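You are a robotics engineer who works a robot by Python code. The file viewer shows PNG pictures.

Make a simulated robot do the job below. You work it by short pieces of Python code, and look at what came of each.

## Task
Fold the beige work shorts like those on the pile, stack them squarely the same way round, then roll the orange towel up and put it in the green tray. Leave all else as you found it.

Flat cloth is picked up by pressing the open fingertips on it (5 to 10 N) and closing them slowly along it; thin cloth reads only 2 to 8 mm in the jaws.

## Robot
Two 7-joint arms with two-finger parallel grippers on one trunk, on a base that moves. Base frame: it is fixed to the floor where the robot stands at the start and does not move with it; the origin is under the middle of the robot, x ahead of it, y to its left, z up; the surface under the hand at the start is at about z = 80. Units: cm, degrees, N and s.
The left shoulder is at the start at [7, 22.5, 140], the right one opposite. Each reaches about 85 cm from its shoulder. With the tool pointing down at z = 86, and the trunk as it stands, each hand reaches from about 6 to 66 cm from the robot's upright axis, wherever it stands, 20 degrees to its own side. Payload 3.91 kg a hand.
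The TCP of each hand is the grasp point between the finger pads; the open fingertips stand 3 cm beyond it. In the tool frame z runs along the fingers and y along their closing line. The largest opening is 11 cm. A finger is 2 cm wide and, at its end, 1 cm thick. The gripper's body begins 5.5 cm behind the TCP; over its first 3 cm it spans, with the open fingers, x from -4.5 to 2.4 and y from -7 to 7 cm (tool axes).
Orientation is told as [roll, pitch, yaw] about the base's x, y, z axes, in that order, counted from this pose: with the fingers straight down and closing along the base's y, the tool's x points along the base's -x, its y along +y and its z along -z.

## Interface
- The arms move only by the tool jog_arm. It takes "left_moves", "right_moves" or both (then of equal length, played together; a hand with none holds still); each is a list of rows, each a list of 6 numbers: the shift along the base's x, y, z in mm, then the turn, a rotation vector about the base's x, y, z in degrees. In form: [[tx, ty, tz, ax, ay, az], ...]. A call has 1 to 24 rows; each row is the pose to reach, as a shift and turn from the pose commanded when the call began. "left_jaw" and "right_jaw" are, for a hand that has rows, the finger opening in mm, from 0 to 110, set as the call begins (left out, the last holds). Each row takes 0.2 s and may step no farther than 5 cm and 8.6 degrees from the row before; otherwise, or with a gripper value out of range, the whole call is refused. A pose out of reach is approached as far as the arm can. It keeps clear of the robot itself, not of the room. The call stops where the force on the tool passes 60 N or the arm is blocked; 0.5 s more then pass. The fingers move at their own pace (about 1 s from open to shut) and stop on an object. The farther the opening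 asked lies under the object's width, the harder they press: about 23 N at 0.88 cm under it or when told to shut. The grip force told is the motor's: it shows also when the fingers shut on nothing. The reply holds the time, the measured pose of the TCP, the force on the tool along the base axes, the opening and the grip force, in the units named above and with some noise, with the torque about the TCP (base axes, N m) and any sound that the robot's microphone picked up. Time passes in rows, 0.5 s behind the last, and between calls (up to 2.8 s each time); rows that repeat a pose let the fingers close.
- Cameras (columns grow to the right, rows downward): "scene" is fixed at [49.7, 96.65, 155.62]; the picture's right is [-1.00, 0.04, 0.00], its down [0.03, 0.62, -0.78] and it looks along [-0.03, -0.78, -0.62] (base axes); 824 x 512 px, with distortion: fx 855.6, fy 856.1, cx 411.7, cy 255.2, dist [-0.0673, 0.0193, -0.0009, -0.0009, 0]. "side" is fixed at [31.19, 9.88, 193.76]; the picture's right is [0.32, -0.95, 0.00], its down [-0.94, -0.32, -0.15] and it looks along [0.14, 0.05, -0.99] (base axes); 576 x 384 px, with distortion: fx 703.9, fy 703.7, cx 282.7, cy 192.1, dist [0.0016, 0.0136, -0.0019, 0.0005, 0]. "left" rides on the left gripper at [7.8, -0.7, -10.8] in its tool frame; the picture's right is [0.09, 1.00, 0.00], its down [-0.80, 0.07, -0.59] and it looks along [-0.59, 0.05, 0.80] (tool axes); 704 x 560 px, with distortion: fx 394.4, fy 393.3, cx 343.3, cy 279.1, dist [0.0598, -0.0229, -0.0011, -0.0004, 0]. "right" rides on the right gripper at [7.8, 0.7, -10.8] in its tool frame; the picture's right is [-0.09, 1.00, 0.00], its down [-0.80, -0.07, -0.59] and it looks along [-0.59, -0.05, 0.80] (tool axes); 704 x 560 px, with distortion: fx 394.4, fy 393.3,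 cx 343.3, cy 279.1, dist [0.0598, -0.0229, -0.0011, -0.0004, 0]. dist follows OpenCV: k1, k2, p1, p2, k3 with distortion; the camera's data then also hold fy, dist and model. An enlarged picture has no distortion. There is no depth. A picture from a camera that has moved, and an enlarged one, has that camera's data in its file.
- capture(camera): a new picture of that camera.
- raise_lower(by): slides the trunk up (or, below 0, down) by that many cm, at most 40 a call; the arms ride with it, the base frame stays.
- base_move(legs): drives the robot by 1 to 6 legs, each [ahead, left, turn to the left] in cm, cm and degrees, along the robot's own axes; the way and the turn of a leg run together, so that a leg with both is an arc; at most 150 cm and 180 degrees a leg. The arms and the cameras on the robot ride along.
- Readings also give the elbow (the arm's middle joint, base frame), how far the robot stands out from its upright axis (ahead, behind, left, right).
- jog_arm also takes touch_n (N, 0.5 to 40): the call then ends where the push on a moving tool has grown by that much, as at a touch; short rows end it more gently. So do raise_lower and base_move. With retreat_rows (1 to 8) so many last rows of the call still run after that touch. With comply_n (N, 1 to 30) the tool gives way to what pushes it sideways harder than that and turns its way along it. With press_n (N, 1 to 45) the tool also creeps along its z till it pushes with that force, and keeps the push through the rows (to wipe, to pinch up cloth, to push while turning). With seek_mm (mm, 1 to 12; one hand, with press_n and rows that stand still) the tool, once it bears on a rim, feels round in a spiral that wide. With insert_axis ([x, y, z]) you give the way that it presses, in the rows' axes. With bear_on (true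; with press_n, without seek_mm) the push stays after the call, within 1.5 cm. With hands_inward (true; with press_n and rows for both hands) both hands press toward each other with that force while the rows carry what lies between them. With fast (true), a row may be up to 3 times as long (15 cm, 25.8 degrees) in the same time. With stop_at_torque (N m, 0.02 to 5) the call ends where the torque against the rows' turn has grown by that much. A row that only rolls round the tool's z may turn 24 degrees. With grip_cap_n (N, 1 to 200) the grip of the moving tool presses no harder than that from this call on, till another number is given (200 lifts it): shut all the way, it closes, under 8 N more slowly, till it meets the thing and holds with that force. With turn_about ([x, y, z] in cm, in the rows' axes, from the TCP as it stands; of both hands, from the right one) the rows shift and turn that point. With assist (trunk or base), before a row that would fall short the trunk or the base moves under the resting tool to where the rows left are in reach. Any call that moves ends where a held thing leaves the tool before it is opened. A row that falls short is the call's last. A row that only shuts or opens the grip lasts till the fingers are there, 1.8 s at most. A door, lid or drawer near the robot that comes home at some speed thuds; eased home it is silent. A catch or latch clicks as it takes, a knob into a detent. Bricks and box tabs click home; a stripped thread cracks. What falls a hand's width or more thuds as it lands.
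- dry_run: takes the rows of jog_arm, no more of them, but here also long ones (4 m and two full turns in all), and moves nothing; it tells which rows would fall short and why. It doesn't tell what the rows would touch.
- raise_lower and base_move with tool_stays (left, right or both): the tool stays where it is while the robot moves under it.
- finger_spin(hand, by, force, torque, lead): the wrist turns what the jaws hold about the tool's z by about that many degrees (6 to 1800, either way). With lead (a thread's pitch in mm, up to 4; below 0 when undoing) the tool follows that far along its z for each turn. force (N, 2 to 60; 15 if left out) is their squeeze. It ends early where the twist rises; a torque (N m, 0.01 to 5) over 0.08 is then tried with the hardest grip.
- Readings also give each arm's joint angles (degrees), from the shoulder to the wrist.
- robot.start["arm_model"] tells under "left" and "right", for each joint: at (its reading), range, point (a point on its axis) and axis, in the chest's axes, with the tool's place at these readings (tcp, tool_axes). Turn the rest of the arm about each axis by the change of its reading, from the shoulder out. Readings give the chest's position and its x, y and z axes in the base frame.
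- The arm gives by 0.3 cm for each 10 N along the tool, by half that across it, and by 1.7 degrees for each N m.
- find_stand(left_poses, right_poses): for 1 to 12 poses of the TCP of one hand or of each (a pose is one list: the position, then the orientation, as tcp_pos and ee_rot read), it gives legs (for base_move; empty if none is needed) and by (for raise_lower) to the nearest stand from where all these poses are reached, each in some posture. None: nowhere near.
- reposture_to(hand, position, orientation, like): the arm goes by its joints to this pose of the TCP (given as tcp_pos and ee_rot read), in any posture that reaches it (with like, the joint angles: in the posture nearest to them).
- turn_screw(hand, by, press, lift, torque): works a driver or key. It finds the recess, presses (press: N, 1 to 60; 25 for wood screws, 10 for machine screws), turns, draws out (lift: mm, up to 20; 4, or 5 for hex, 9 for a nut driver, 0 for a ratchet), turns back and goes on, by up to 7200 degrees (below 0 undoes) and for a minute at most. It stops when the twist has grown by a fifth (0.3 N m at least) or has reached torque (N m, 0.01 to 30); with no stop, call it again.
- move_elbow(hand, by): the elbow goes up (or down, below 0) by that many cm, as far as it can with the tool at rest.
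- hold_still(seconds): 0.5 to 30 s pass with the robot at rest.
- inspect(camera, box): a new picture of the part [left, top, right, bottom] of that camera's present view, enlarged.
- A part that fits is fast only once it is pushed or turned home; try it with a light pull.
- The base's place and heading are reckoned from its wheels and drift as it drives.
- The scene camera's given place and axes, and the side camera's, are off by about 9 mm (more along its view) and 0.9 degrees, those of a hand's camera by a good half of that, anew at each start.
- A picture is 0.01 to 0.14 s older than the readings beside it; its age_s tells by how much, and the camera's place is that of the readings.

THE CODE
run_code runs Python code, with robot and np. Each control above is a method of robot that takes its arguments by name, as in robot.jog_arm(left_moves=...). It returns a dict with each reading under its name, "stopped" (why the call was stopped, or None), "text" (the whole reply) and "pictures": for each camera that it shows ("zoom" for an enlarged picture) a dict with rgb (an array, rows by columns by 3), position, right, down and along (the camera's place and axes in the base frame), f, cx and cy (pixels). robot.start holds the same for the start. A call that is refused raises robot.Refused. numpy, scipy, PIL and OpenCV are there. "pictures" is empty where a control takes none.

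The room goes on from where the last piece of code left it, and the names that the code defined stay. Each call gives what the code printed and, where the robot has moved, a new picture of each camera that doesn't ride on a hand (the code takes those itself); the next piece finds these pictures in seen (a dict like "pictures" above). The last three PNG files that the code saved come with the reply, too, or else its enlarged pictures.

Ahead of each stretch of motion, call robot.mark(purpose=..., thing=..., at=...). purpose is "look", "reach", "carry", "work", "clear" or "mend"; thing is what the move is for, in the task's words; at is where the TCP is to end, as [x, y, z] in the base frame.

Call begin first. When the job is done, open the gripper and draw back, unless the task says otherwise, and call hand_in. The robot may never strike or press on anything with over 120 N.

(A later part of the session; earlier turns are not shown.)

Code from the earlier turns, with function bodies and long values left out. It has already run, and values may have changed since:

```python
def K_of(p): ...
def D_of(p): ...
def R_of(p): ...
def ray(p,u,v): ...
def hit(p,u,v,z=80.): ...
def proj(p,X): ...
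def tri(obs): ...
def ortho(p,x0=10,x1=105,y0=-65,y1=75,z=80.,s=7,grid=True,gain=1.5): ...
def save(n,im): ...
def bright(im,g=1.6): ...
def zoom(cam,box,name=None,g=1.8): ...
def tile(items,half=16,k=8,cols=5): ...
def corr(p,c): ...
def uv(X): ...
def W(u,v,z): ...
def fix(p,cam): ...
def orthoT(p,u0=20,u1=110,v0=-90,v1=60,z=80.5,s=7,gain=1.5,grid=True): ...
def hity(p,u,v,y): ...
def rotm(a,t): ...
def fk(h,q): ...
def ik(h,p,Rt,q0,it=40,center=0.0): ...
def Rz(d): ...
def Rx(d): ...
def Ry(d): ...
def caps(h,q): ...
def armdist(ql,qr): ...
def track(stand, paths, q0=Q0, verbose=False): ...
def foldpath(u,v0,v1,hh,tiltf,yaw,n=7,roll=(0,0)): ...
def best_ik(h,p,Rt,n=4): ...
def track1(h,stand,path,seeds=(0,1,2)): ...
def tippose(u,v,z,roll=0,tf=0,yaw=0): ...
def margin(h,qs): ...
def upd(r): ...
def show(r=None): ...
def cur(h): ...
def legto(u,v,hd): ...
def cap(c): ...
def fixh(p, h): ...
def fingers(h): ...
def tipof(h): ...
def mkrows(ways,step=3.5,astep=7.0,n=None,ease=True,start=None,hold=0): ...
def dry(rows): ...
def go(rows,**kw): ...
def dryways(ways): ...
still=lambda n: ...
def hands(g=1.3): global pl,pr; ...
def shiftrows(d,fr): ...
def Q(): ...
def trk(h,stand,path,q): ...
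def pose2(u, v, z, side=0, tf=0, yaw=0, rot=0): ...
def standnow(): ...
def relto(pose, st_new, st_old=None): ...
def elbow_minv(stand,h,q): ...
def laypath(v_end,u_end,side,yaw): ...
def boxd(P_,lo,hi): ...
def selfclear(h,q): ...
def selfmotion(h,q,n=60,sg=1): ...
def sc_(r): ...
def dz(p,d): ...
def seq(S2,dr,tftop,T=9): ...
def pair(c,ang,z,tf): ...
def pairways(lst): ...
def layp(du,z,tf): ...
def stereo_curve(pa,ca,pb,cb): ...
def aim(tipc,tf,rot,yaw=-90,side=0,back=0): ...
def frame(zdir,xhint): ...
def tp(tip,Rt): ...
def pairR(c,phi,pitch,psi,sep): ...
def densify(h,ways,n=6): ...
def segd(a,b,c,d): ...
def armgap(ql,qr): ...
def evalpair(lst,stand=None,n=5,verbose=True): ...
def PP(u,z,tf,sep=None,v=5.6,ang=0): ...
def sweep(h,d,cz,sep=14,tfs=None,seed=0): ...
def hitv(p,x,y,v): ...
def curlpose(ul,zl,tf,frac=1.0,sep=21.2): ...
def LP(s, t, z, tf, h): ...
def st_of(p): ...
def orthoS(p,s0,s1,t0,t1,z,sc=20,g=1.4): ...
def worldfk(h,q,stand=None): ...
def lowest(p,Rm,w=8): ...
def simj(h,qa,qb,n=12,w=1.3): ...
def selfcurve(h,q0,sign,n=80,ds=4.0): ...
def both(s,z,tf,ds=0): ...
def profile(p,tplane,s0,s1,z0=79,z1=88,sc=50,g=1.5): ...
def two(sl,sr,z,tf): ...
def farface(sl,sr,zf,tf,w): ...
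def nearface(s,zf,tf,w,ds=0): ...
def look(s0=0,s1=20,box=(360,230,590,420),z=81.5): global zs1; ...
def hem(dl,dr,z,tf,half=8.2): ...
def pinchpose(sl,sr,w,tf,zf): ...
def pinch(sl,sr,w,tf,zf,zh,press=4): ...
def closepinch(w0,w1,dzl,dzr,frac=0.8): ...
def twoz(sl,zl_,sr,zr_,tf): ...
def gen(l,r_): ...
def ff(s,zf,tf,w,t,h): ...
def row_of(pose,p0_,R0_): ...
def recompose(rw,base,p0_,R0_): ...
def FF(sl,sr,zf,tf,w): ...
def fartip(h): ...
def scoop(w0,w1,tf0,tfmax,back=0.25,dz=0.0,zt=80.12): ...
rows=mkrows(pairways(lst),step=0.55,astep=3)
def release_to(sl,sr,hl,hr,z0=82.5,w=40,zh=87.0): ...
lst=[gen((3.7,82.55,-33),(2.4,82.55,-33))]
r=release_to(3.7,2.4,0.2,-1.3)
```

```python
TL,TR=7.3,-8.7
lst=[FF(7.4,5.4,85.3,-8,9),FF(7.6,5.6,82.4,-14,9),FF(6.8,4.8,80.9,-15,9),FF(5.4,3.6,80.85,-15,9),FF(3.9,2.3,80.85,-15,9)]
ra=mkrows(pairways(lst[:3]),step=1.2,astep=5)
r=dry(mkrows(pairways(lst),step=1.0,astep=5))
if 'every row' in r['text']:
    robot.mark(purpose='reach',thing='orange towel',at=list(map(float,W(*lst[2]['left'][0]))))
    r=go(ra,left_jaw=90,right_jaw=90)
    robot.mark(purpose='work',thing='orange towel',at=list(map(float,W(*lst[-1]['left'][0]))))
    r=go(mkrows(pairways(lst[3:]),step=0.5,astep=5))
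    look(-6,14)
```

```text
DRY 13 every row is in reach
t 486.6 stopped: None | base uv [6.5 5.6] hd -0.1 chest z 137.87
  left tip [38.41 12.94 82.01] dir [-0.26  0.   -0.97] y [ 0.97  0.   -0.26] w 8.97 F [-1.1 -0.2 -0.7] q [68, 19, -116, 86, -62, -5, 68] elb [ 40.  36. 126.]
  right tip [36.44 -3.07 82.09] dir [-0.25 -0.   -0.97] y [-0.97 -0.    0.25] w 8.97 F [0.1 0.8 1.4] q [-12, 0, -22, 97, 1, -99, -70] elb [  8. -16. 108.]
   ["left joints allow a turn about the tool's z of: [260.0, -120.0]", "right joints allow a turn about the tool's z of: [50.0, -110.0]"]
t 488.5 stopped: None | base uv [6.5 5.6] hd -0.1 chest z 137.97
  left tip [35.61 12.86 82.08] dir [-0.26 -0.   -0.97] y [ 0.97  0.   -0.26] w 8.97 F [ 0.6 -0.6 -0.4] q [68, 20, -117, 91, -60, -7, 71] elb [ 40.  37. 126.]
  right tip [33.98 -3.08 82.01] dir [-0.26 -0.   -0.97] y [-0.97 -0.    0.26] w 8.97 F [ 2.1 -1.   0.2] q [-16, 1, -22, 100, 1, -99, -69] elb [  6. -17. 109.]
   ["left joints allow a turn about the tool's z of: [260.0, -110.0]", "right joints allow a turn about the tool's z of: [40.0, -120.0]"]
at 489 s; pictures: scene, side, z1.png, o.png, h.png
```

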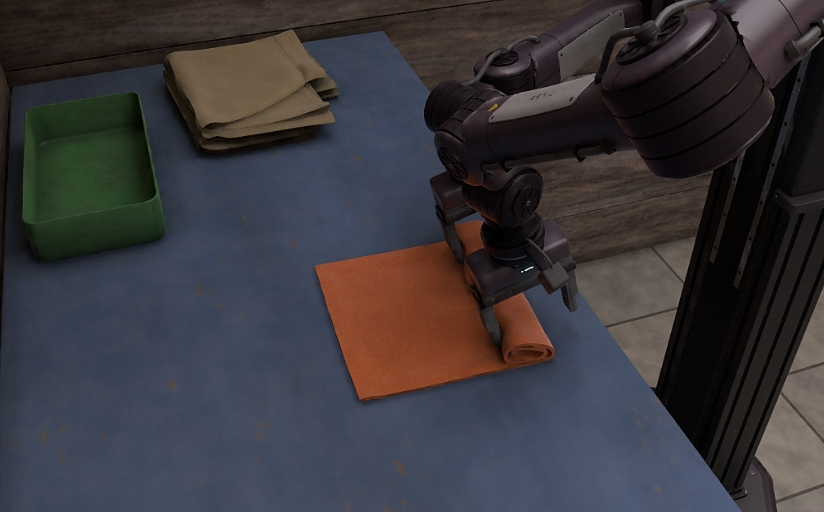

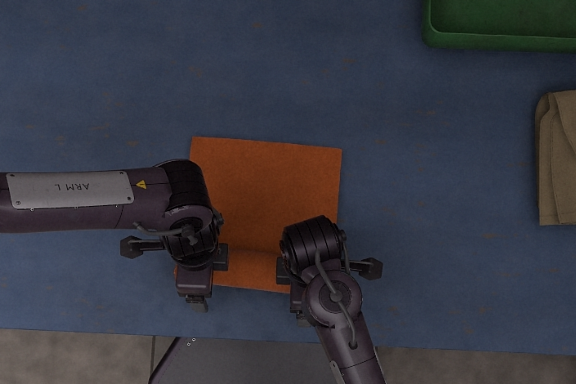

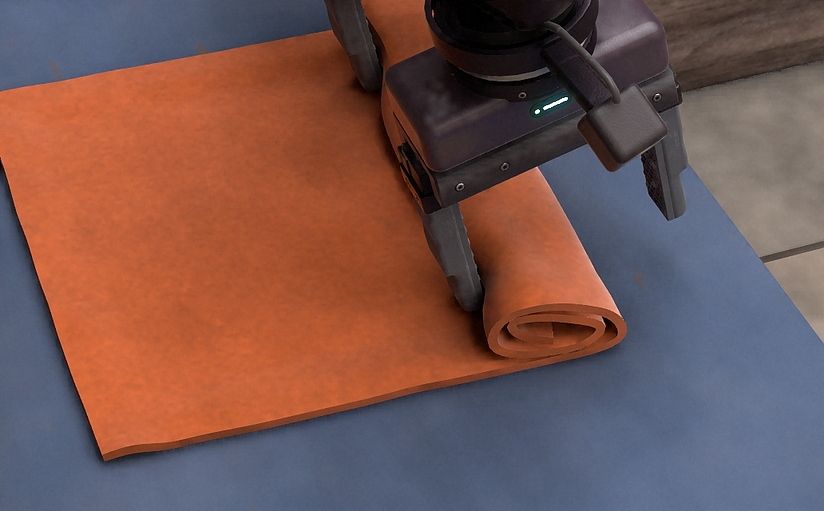

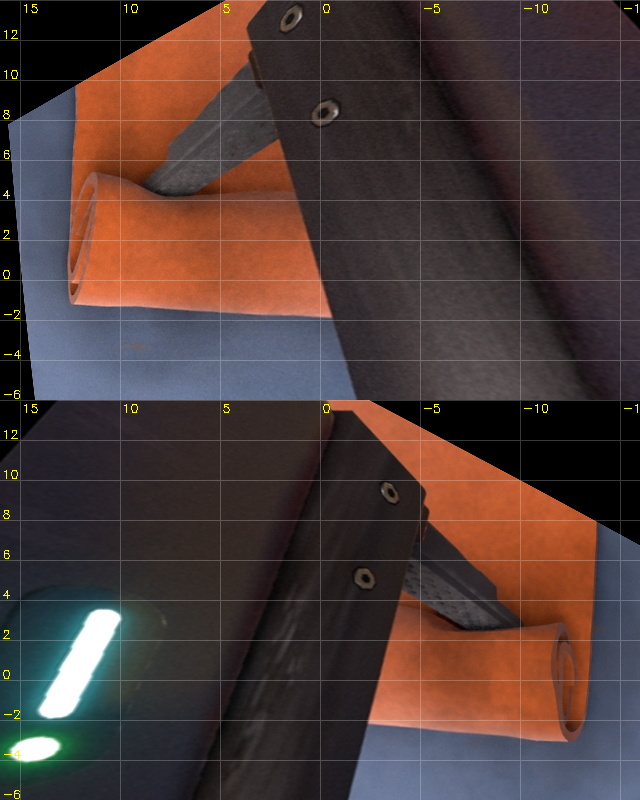

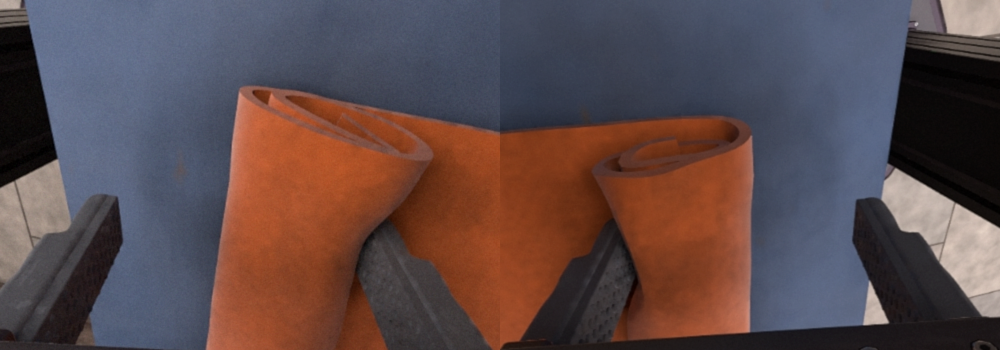

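```python
def topinch(sl,sr,w=4.0,tf=14,zf=81.9,zh=85.3,press=6):
    lst=[pinchpose(sl+0.8,sr+0.8,w,3,zh),pinchpose(sl+0.1,sr+0.1,w,tf-2,zh-1.3),pinchpose(sl,sr,w,tf,zf)]
    rows=mkrows(pairways(lst),step=0.9,astep=4.5)
    r=dry(rows); assert 'every row' in r['text']
    robot.mark(purpose='reach',thing='orange towel',at=list(map(float,W(*lst[-1]['left'][0]))))
    r=go(rows,left_jaw=w*10,right_jaw=w*10,grip_cap_n=200)
    r=go({'left_moves':still(5),'right_moves':still(5)},press_n=press)
lst=[FF(4.9,3.2,82.0,-13,9),FF(5.3,3.6,84.9,-6,9)]
robot.mark(purpose='reach',thing='orange towel',at=list(map(float,W(*pinchpose(1.35,0,4,14,81.9)['left'][0]))))
r=go(mkrows(pairways(lst),step=1.2,astep=5))
topinch(1.35,0.0)
look(-6,14)
```

```text
t 490.0 stopped: None | base uv [6.5 5.6] hd -0.1 chest z 137.97
  left tip [36.84 12.96 85.34] dir [-0.1  0.  -1. ] y [ 1.   0.  -0.1] w 8.97 F [-0.2 -0.4 -1.7] q [72, 23, -117, 102, -61, -18, 77] elb [ 40.  38. 128.]
  right tip [35.07 -3.14 85.32] dir [-0.11  0.   -0.99] y [-0.99  0.    0.11] w 8.97 F [ 1.   1.2 -3.3] q [-19, 7, -27, 110, 2, -96, -64] elb [  5. -20. 109.]
   ["left joints allow a turn about the tool's z of: [260.0, -100.0]", "right joints allow a turn about the tool's z of: [50.0, -150.0]"]
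DRY 9 every row is in reach
t 492.1 stopped: None | base uv [6.5 5.6] hd -0.1 chest z 137.96
  left tip [35.34 12.83 81.46] dir [ 0.24 -0.   -0.97] y [ 0.97 -0.    0.24] w 3.98 F [0.7 1.4 1.2] q [66, 21, -127, 107, -48, -48, 79] elb [ 39.  37. 125.]
  right tip [34.14 -3.19 81.47] dir [ 0.24 -0.   -0.97] y [-0.97  0.   -0.24] w 3.98 F [-0.1 -0.7  1.2] q [-13, 32, -54, 111, 15, -70, -44] elb [  8. -31. 112.]
   ["left joints allow a turn about the tool's z of: [270.0, -280.0]", "right joints allow a turn about the tool's z of: [130.0, -270.0]"]
t 493.3 stopped: None | base uv [6.5 5.6] hd -0.1 chest z 137.96
  left tip [35.41 12.8  81.1 ] dir [ 0.24 -0.   -0.97] y [ 0.97 -0.    0.24] w 3.98 F [-2.2 -0.6  4.8] q [66, 21, -127, 106, -47, -47, 79] elb [ 39.  37. 125.]
  right tip [34.15 -3.19 81.13] dir [ 0.24 -0.   -0.97] y [-0.97  0.   -0.24] w 4.0 F [ 1.3 -1.2  3.3] q [-13, 31, -54, 110, 14, -70, -44] elb [  8. -31. 112.]
   ["left joints allow a turn about the tool's z of: [270.0, -280.0]", "right joints allow a turn about the tool's z of: [130.0, -270.0]"]
at 493 s; pictures: scene, side, z1.png, o.png, h.png
```

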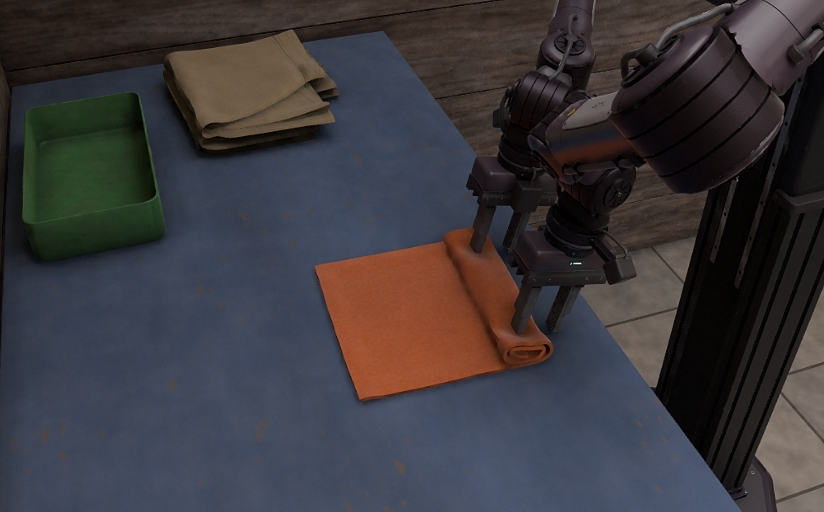

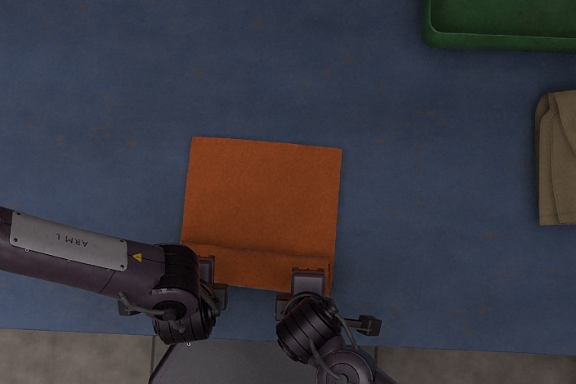

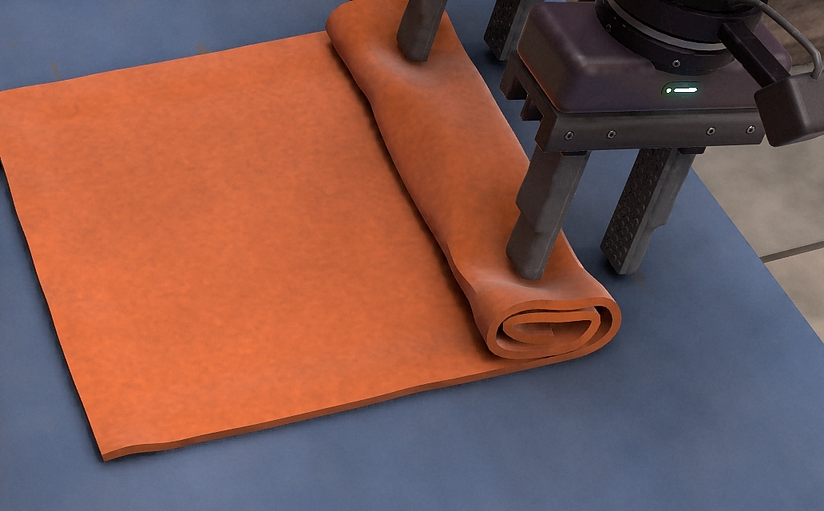

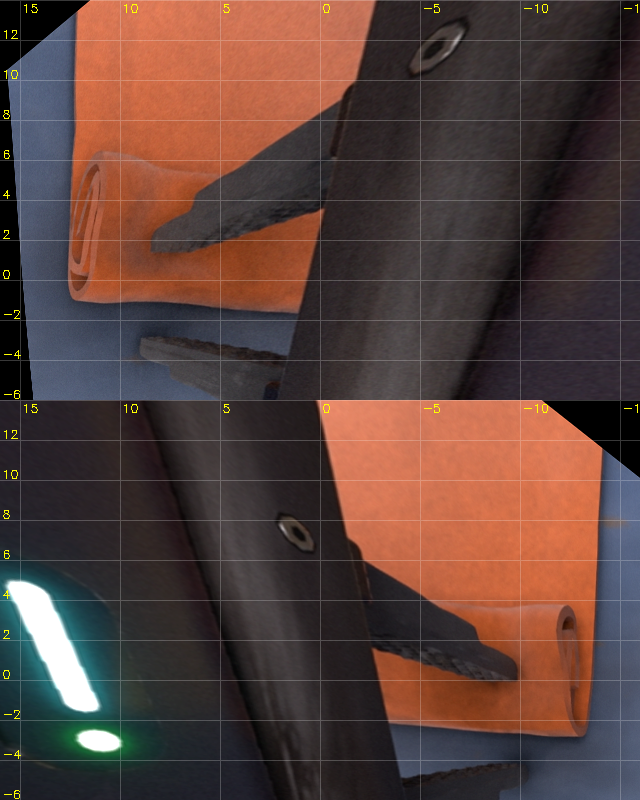

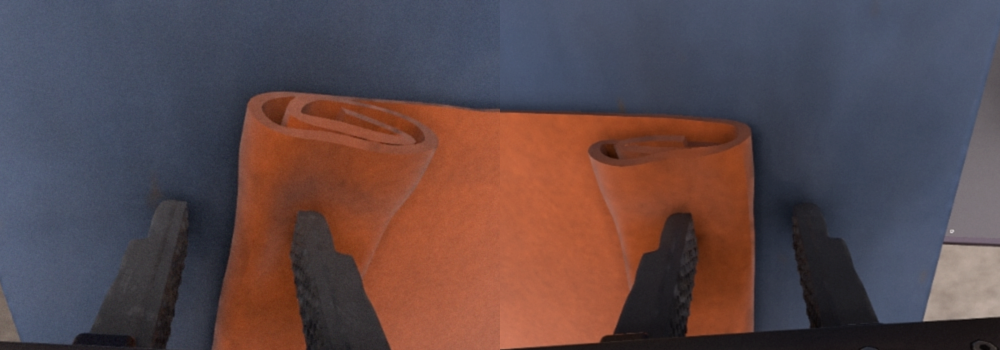

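```python
rows=scoop(4.0,1.3,14,25,back=0.1)
r=dry(rows);assert 'every row' in r['text']
robot.mark(purpose='work',thing='orange towel',at=list(map(float,W(*cur('left')[0]))))
r=go(rows,left_jaw=0,right_jaw=0,grip_cap_n=7.5)
look(-6,14)
```

```text
left far 1.35 81.58 tf end 25.0
right far 0.09 81.61 tf end 25.0
DRY 12 every row is in reach
t 496.3 stopped: None | base uv [6.5 5.6] hd -0.1 chest z 137.96
  left tip [36.64 12.83 81.32] dir [ 0.43  0.   -0.9 ] y [ 0.9  -0.    0.43] w 1.13 F [-1.5  0.5  4.4] q [64, 18, -131, 106, -41, -62, 79] elb [ 39.  36. 124.]
  right tip [35.4  -3.14 81.27] dir [ 0.43  0.   -0.9 ] y [-0.9  -0.01 -0.43] w 1.01 F [ 0.2 -0.3  2.4] q [-1, 37, -75, 108, 38, -62, -48] elb [ 13. -33. 113.]
   ["left joints allow a turn about the tool's z of: [270.0, -280.0]", "right joints allow a turn about the tool's z of: [170.0, -270.0]"]
at 496 s; pictures: scene, side, z1.png, o.png, h.png
```

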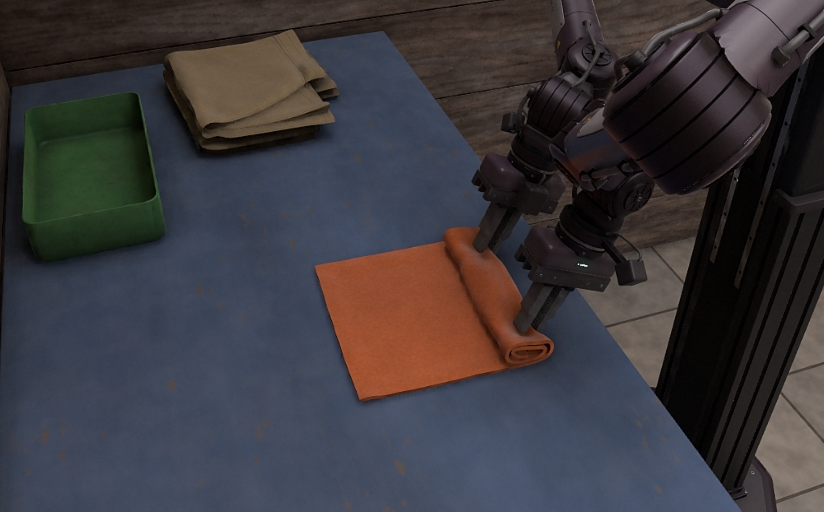

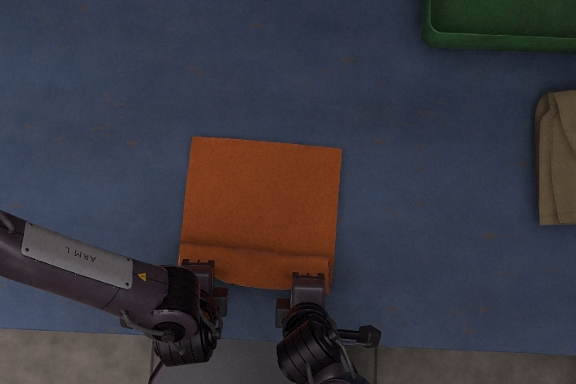

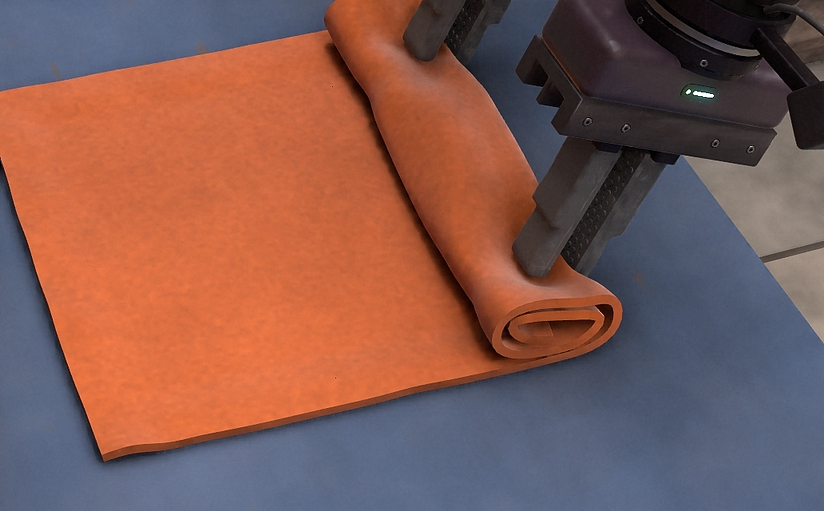

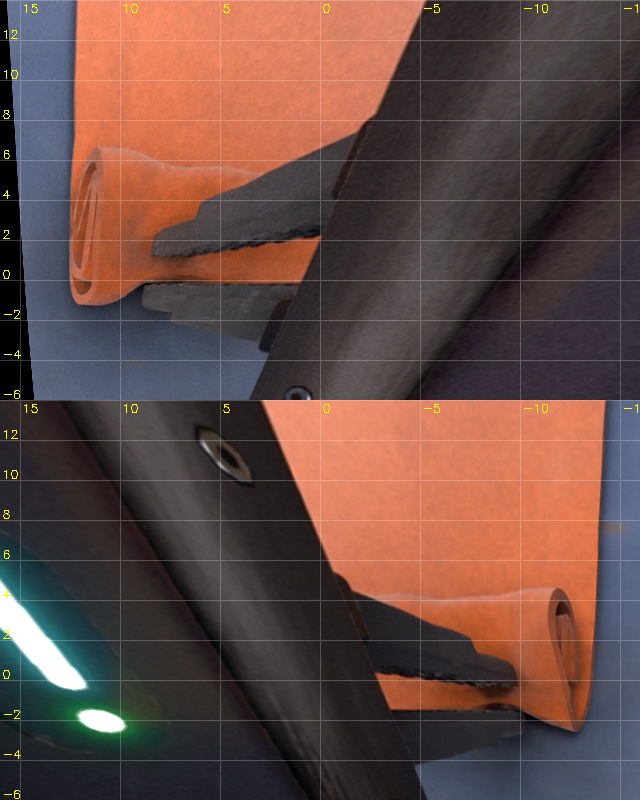

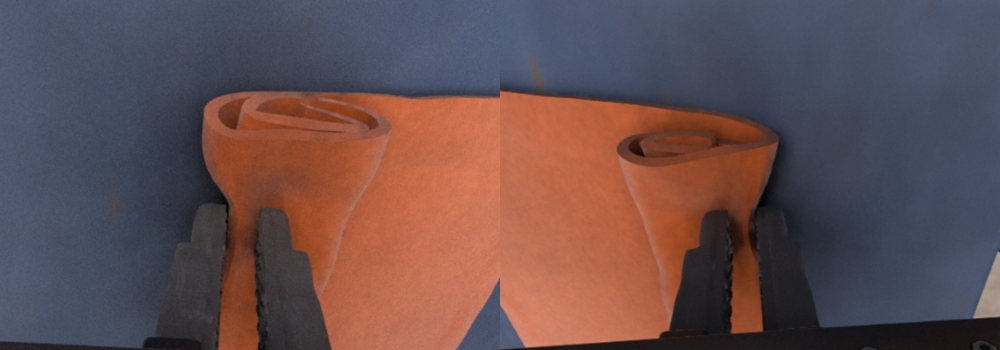

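```python
D=1.25
g2=lambda s,z,tf,d=None:gen((s,z,tf),(s-(D if d is None else d),z,tf))
lst=[g2(0.2,81.8,23),g2(-1.8,82.5,15),g2(-3.4,83.3,3),g2(-3.0,84.2,-12)]
rows=mkrows(pairways(lst),step=0.7,astep=4.5)
r=dry(rows)
if 'every row' in r['text']:
    robot.mark(purpose='work',thing='orange towel',at=list(map(float,W(*lst[-1]['left'][0]))))
    r=go(rows,grip_cap_n=15)
    look(-8,12)
```

```text
DRY 12 every row is in reach
t 500.0 stopped: None | base uv [6.5 5.6] hd -0.1 chest z 137.94
  left tip [33.14 12.94 84.08] dir [-0.21 -0.01 -0.98] y [ 0.98  0.   -0.21] w 0.69 F [-2.1 -1.4 -0.7] q [67, 24, -115, 101, -62, -15, 76] elb [ 39.  39. 126.]
  right tip [31.86 -3.09 84.08] dir [-0.21  0.   -0.98] y [-0.98  0.    0.21] w 0.6 F [ 0.1  0.1 -1.7] q [-22, 4, -25, 109, -1, -98, -64] elb [  4. -18. 109.]
   ["left joints allow a turn about the tool's z of: [260.0, -100.0]", "right joints allow a turn about the tool's z of: [40.0, -130.0]"]
at 500 s; pictures: scene, side, z1.png, o.png, h.png
```

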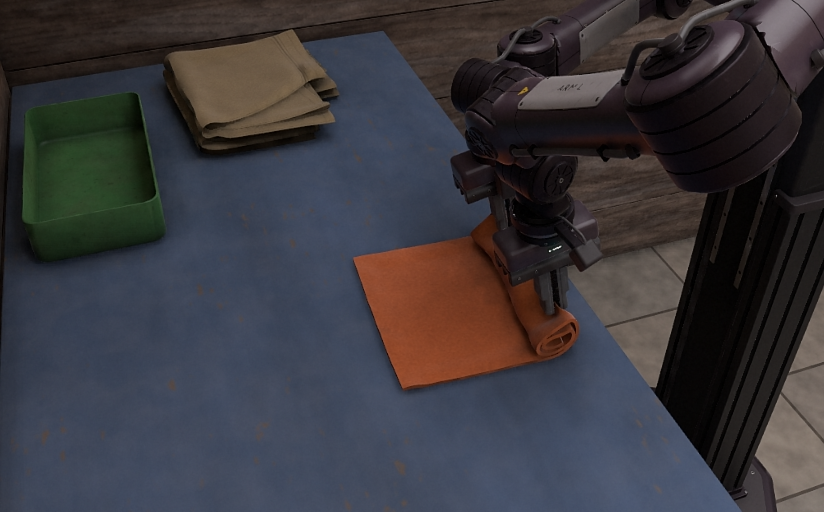

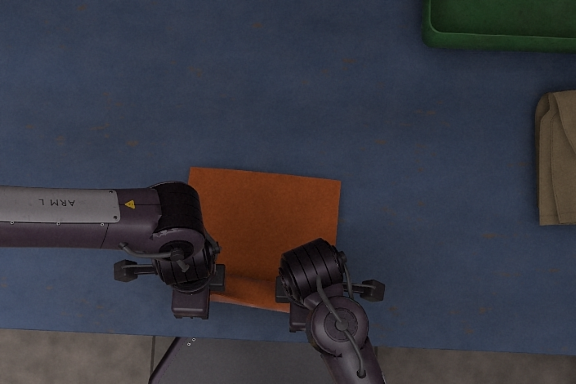

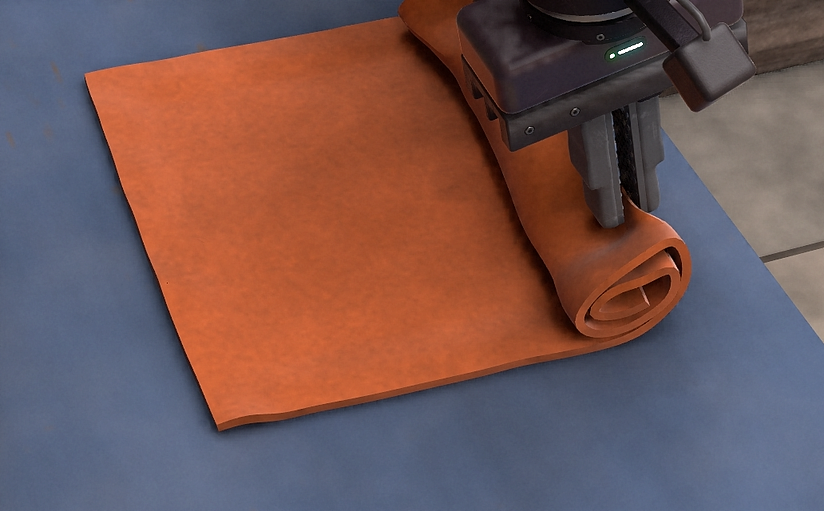

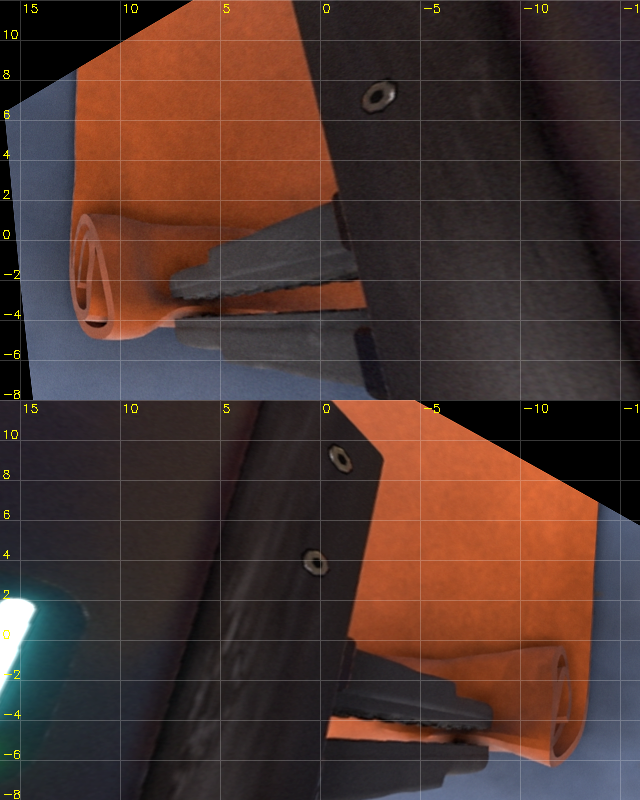

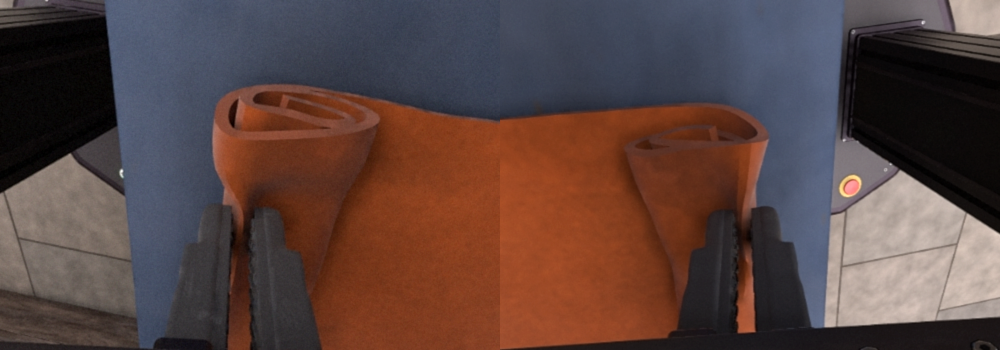

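```python
D=1.4;TL,TR=7.15,-8.85
lst=[g2(-1.8,84.8,-22),g2(-0.2,85.1,-30),g2(1.5,84.8,-33),g2(3.0,84.1,-33)]
rows=mkrows(pairways(lst),step=0.6,astep=3.5)
r=dry(rows)
if 'every row' in r['text']:
    robot.mark(purpose='work',thing='orange towel',at=list(map(float,W(*lst[-1]['left'][0]))))
    r=go(rows)
    look(-8,12)
```

```text
DRY 14 right hand would fall short: row 8, 9, 10, 11, 12, 13, 14 (row 8: joint 6 at its end (1 is at the shoulder); short by 0.7 cm and 1.0 degrees; another posture of the arm reaches the last pose; with assist the robot looks for a place from which the rows are in reach)
at 500 s; pictures: scene, side
```

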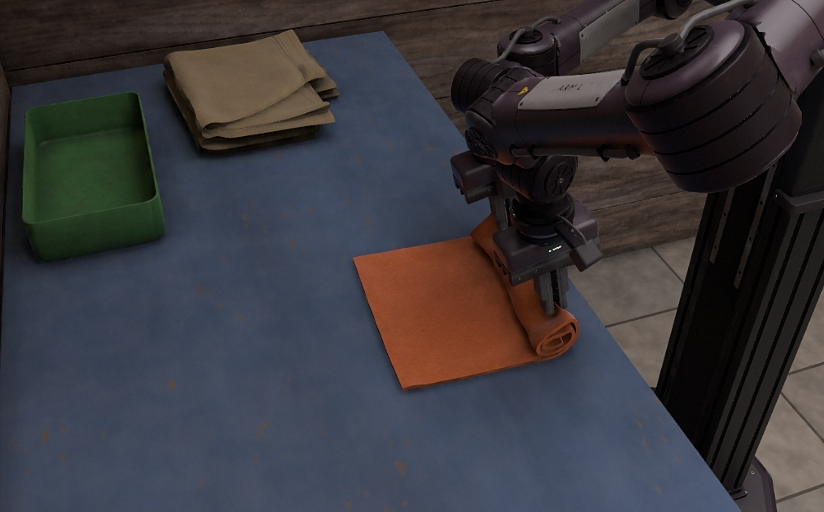

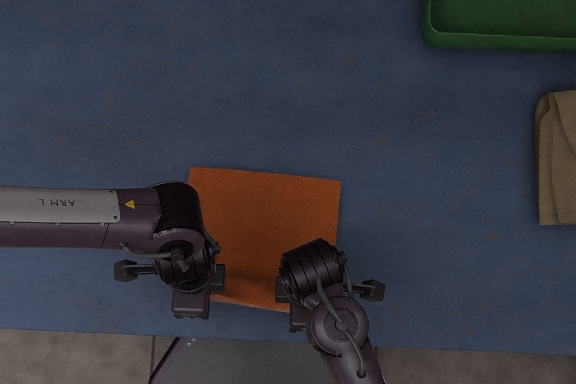

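```python
lst=[g2(-1.8,84.8,-21),g2(-0.2,85.1,-27),g2(1.5,84.8,-30),g2(3.0,84.1,-31.5)]
rows=mkrows(pairways(lst),step=0.6,astep=3.5)
r=dry(rows)
if 'every row' in r['text']:
    robot.mark(purpose='work',thing='orange towel',at=list(map(float,W(*lst[-1]['left'][0]))))
    r=go(rows)
    look(-8,12)
```

```text
DRY 14 every row is in reach
t 503.1 stopped: None | base uv [6.5 5.6] hd -0.1 chest z 137.94
  left tip [38.95 12.74 84.08] dir [-0.53  0.   -0.85] y [ 0.85 -0.   -0.53] w 0.64 F [-0.7 -0.8 -1.4] q [68, 11, -114, 68, -73, 17, 57] elb [ 41.  32. 126.]
  right tip [37.57 -3.26 84.12] dir [-0.52  0.   -0.86] y [-0.86  0.    0.52] w 0.55 F [0.5 1.9 0.5] q [-2, -8, -13, 85, -2, -115, -73] elb [ 14. -12. 108.]
   ["left joints allow a turn about the tool's z of: [250.0, -120.0]", "right joints allow a turn about the tool's z of: [30.0, -10.0]"]
at 503 s; pictures: scene, side, z1.png, o.png, h.png
```

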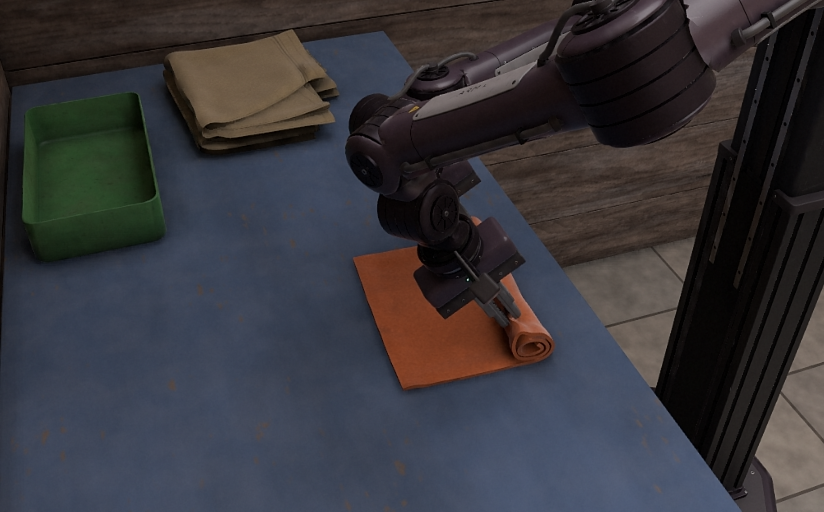

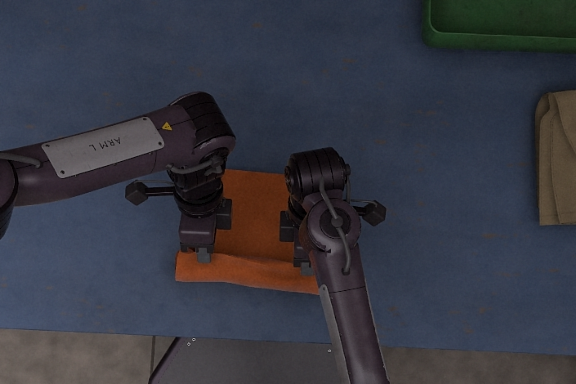

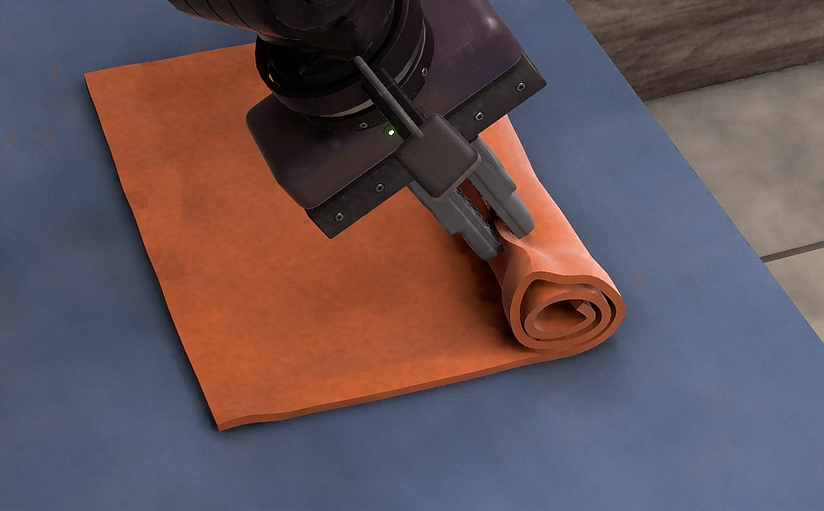

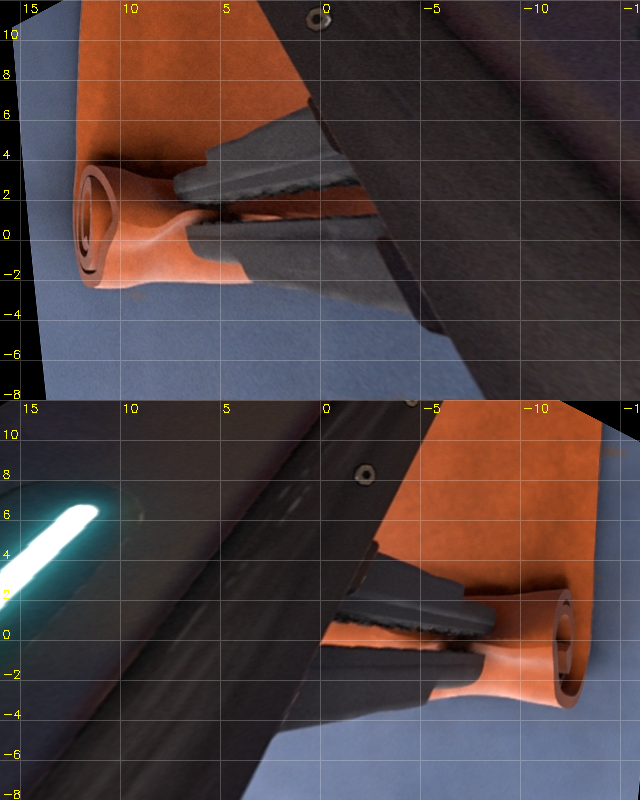

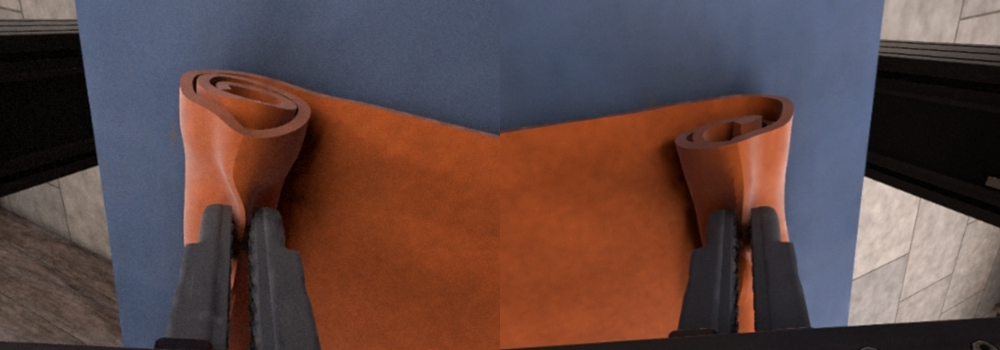

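```python
lst=[g2(3.9,83.3,-32)]
robot.mark(purpose='work',thing='orange towel',at=list(map(float,W(*lst[-1]['left'][0]))))
r=go(mkrows(pairways(lst),step=0.5,astep=3))
def release_to(sl,sr,hl,hr,z0=82.5,w=40,zh=87.0):
    lst=[gen((sl+0.3,z0+0.2,-30),(sr+0.3,z0+0.2,-30)),gen((sl+0.6,z0+0.9,-28),(sr+0.6,z0+0.9,-28)),gen((sl+0.5,z0+2.6,-22),(sr+0.5,z0+2.6,-22)),
         gen(((sl+hl)/2+0.6,zh,-10),((sr+hr)/2+0.6,zh,-10)),gen((hl,zh,3),(hr,zh,3))]
    a=mkrows(pairways(lst),step=0.9,astep=5)
    a={k:[list(map(float,x)) for x in [np.array(v[0])*0.3,np.array(v[0])*0.65]+v] for k,v in a.items()}
    r=dry(a);assert 'every row' in r['text']
    robot.mark(purpose='clear',thing='orange towel',at=list(map(float,W(*lst[-1]['left'][0]))))
    return go(a,left_jaw=w,right_jaw=w,grip_cap_n=200)
r=release_to(3.9,2.5,0.2,-1.2,z0=83.3,w=42,zh=87.2)
look(-6,14,z=82)
```

```text
t 504.7 stopped: None | base uv [6.5 5.6] hd -0.1 chest z 137.94
  left tip [39.94 12.77 83.31] dir [-0.53  0.   -0.85] y [ 0.85 -0.   -0.53] w 0.64 F [-2.6 -1.1 -1.9] q [68, 9, -115, 63, -72, 19, 55] elb [ 41.  31. 126.]
  right tip [38.59 -3.26 83.32] dir [-0.54  0.   -0.84] y [-0.84  0.    0.54] w 0.55 F [1.6 3.6 0.8] q [1, -9, -12, 80, -2, -114, -74] elb [ 16. -12. 108.]
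   ["left joints allow a turn about the tool's z of: [250.0, -120.0]", "right joints allow a turn about the tool's z of: [40.0, 0.0]"]
DRY 14 every row is in reach
t 507.9 stopped: None | base uv [6.5 5.6] hd -0.1 chest z 137.89
  left tip [36.2  12.75 87.18] dir [ 0.05 -0.   -1.  ] y [ 1.   -0.    0.05] w 4.26 F [-0.1  0.6 -0.1] q [72, 25, -117, 111, -62, -30, 84] elb [ 40.  39. 128.]
  right tip [34.76 -3.3  87.14] dir [ 0.06 -0.01 -1.  ] y [-1.   -0.   -0.06] w 4.16 F [ 0.7 -0.8 -2.4] q [-20, 18, -34, 118, 3, -89, -55] elb [  5. -25. 110.]
   ["left joints allow a turn about the tool's z of: [270.0, -100.0]", "right joints allow a turn about the tool's z of: [280.0, -170.0]"]
at 508 s; pictures: scene, side, z1.png, o.png, h.png
```

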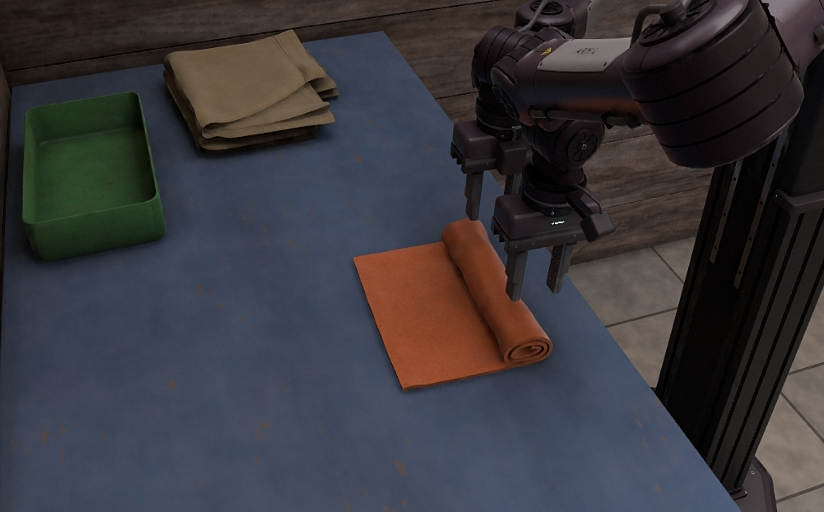

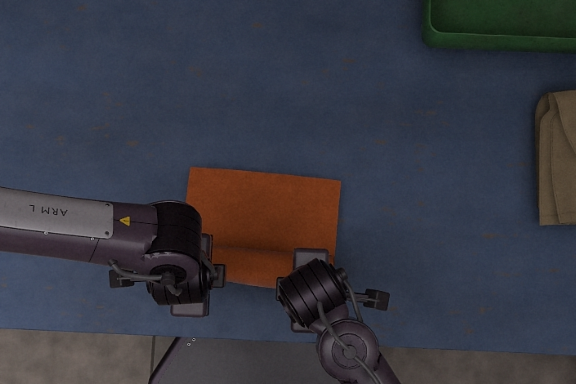

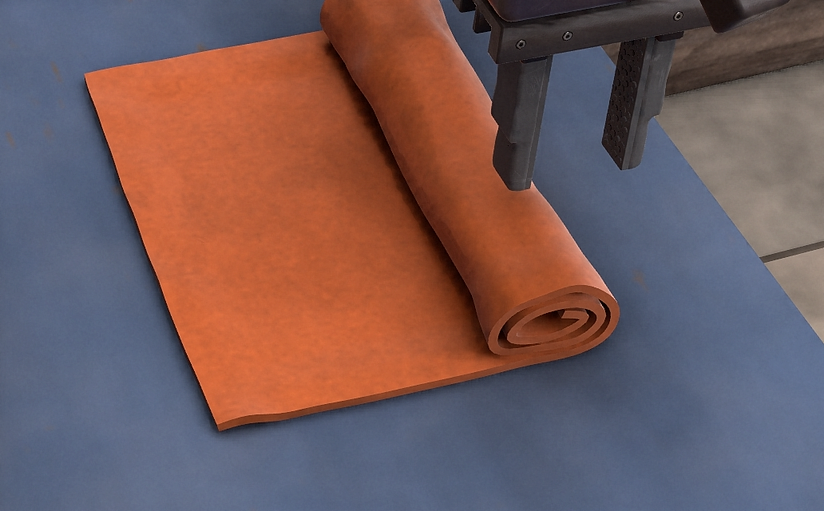

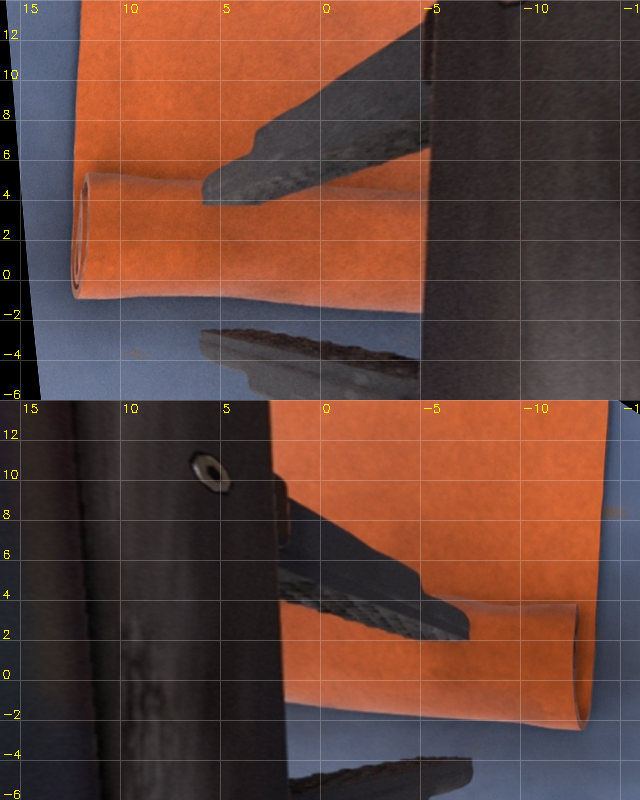

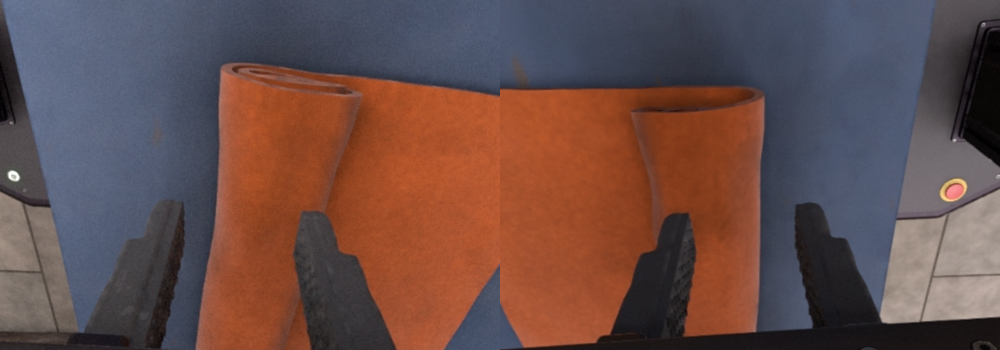

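```python
TL,TR=7.15,-8.85
topinch(2.1,0.9,w=4.4,tf=16,zf=82.1,zh=85.6)
look(-6,14,z=82)
rows=scoop(4.4,1.4,16,26,back=0.1)
r=dry(rows)
```

```text
DRY 9 every row is in reach
t 510.1 stopped: None | base uv [6.5 5.6] hd -0.1 chest z 138.02
  left tip [35.94 12.7  81.61] dir [ 0.27 -0.   -0.96] y [0.96 0.   0.27] w 4.26 F [-1.4 -0.5  2.6] q [65, 21, -126, 106, -47, -50, 79] elb [ 39.  37. 125.]
  right tip [34.76 -3.25 81.63] dir [ 0.27  0.   -0.96] y [-0.96  0.   -0.27] w 4.49 F [ 1.2 -0.9  3.3] q [-11, 33, -56, 111, 16, -69, -43] elb [  9. -32. 112.]
   ["left joints allow a turn about the tool's z of: [270.0, -280.0]", "right joints allow a turn about the tool's z of: [130.0, -270.0]"]
t 511.6 stopped: None | base uv [6.5 5.6] hd -0.1 chest z 138.02
  left tip [35.98 12.69 81.43] dir [ 0.27 -0.   -0.96] y [0.96 0.   0.27] w 4.26 F [-1.3 -1.1  3.3] q [65, 21, -126, 106, -47, -50, 79] elb [ 39.  37. 125.]
  right tip [34.8  -3.26 81.31] dir [ 0.27  0.   -0.96] y [-0.96  0.   -0.27] w 4.46 F [-0.5  0.3  2.3] q [-11, 33, -56, 110, 16, -68, -43] elb [  9. -32. 112.]
   ["left joints allow a turn about the tool's z of: [270.0, -280.0]", "right joints allow a turn about the tool's z of: [130.0, -270.0]"]
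left far 2.09 82.04 tf end 26.0
right far 0.92 81.92 tf end 26.0
DRY 13 every row is in reach
at 512 s; pictures: scene, side, z1.png, o.png, h.png
```

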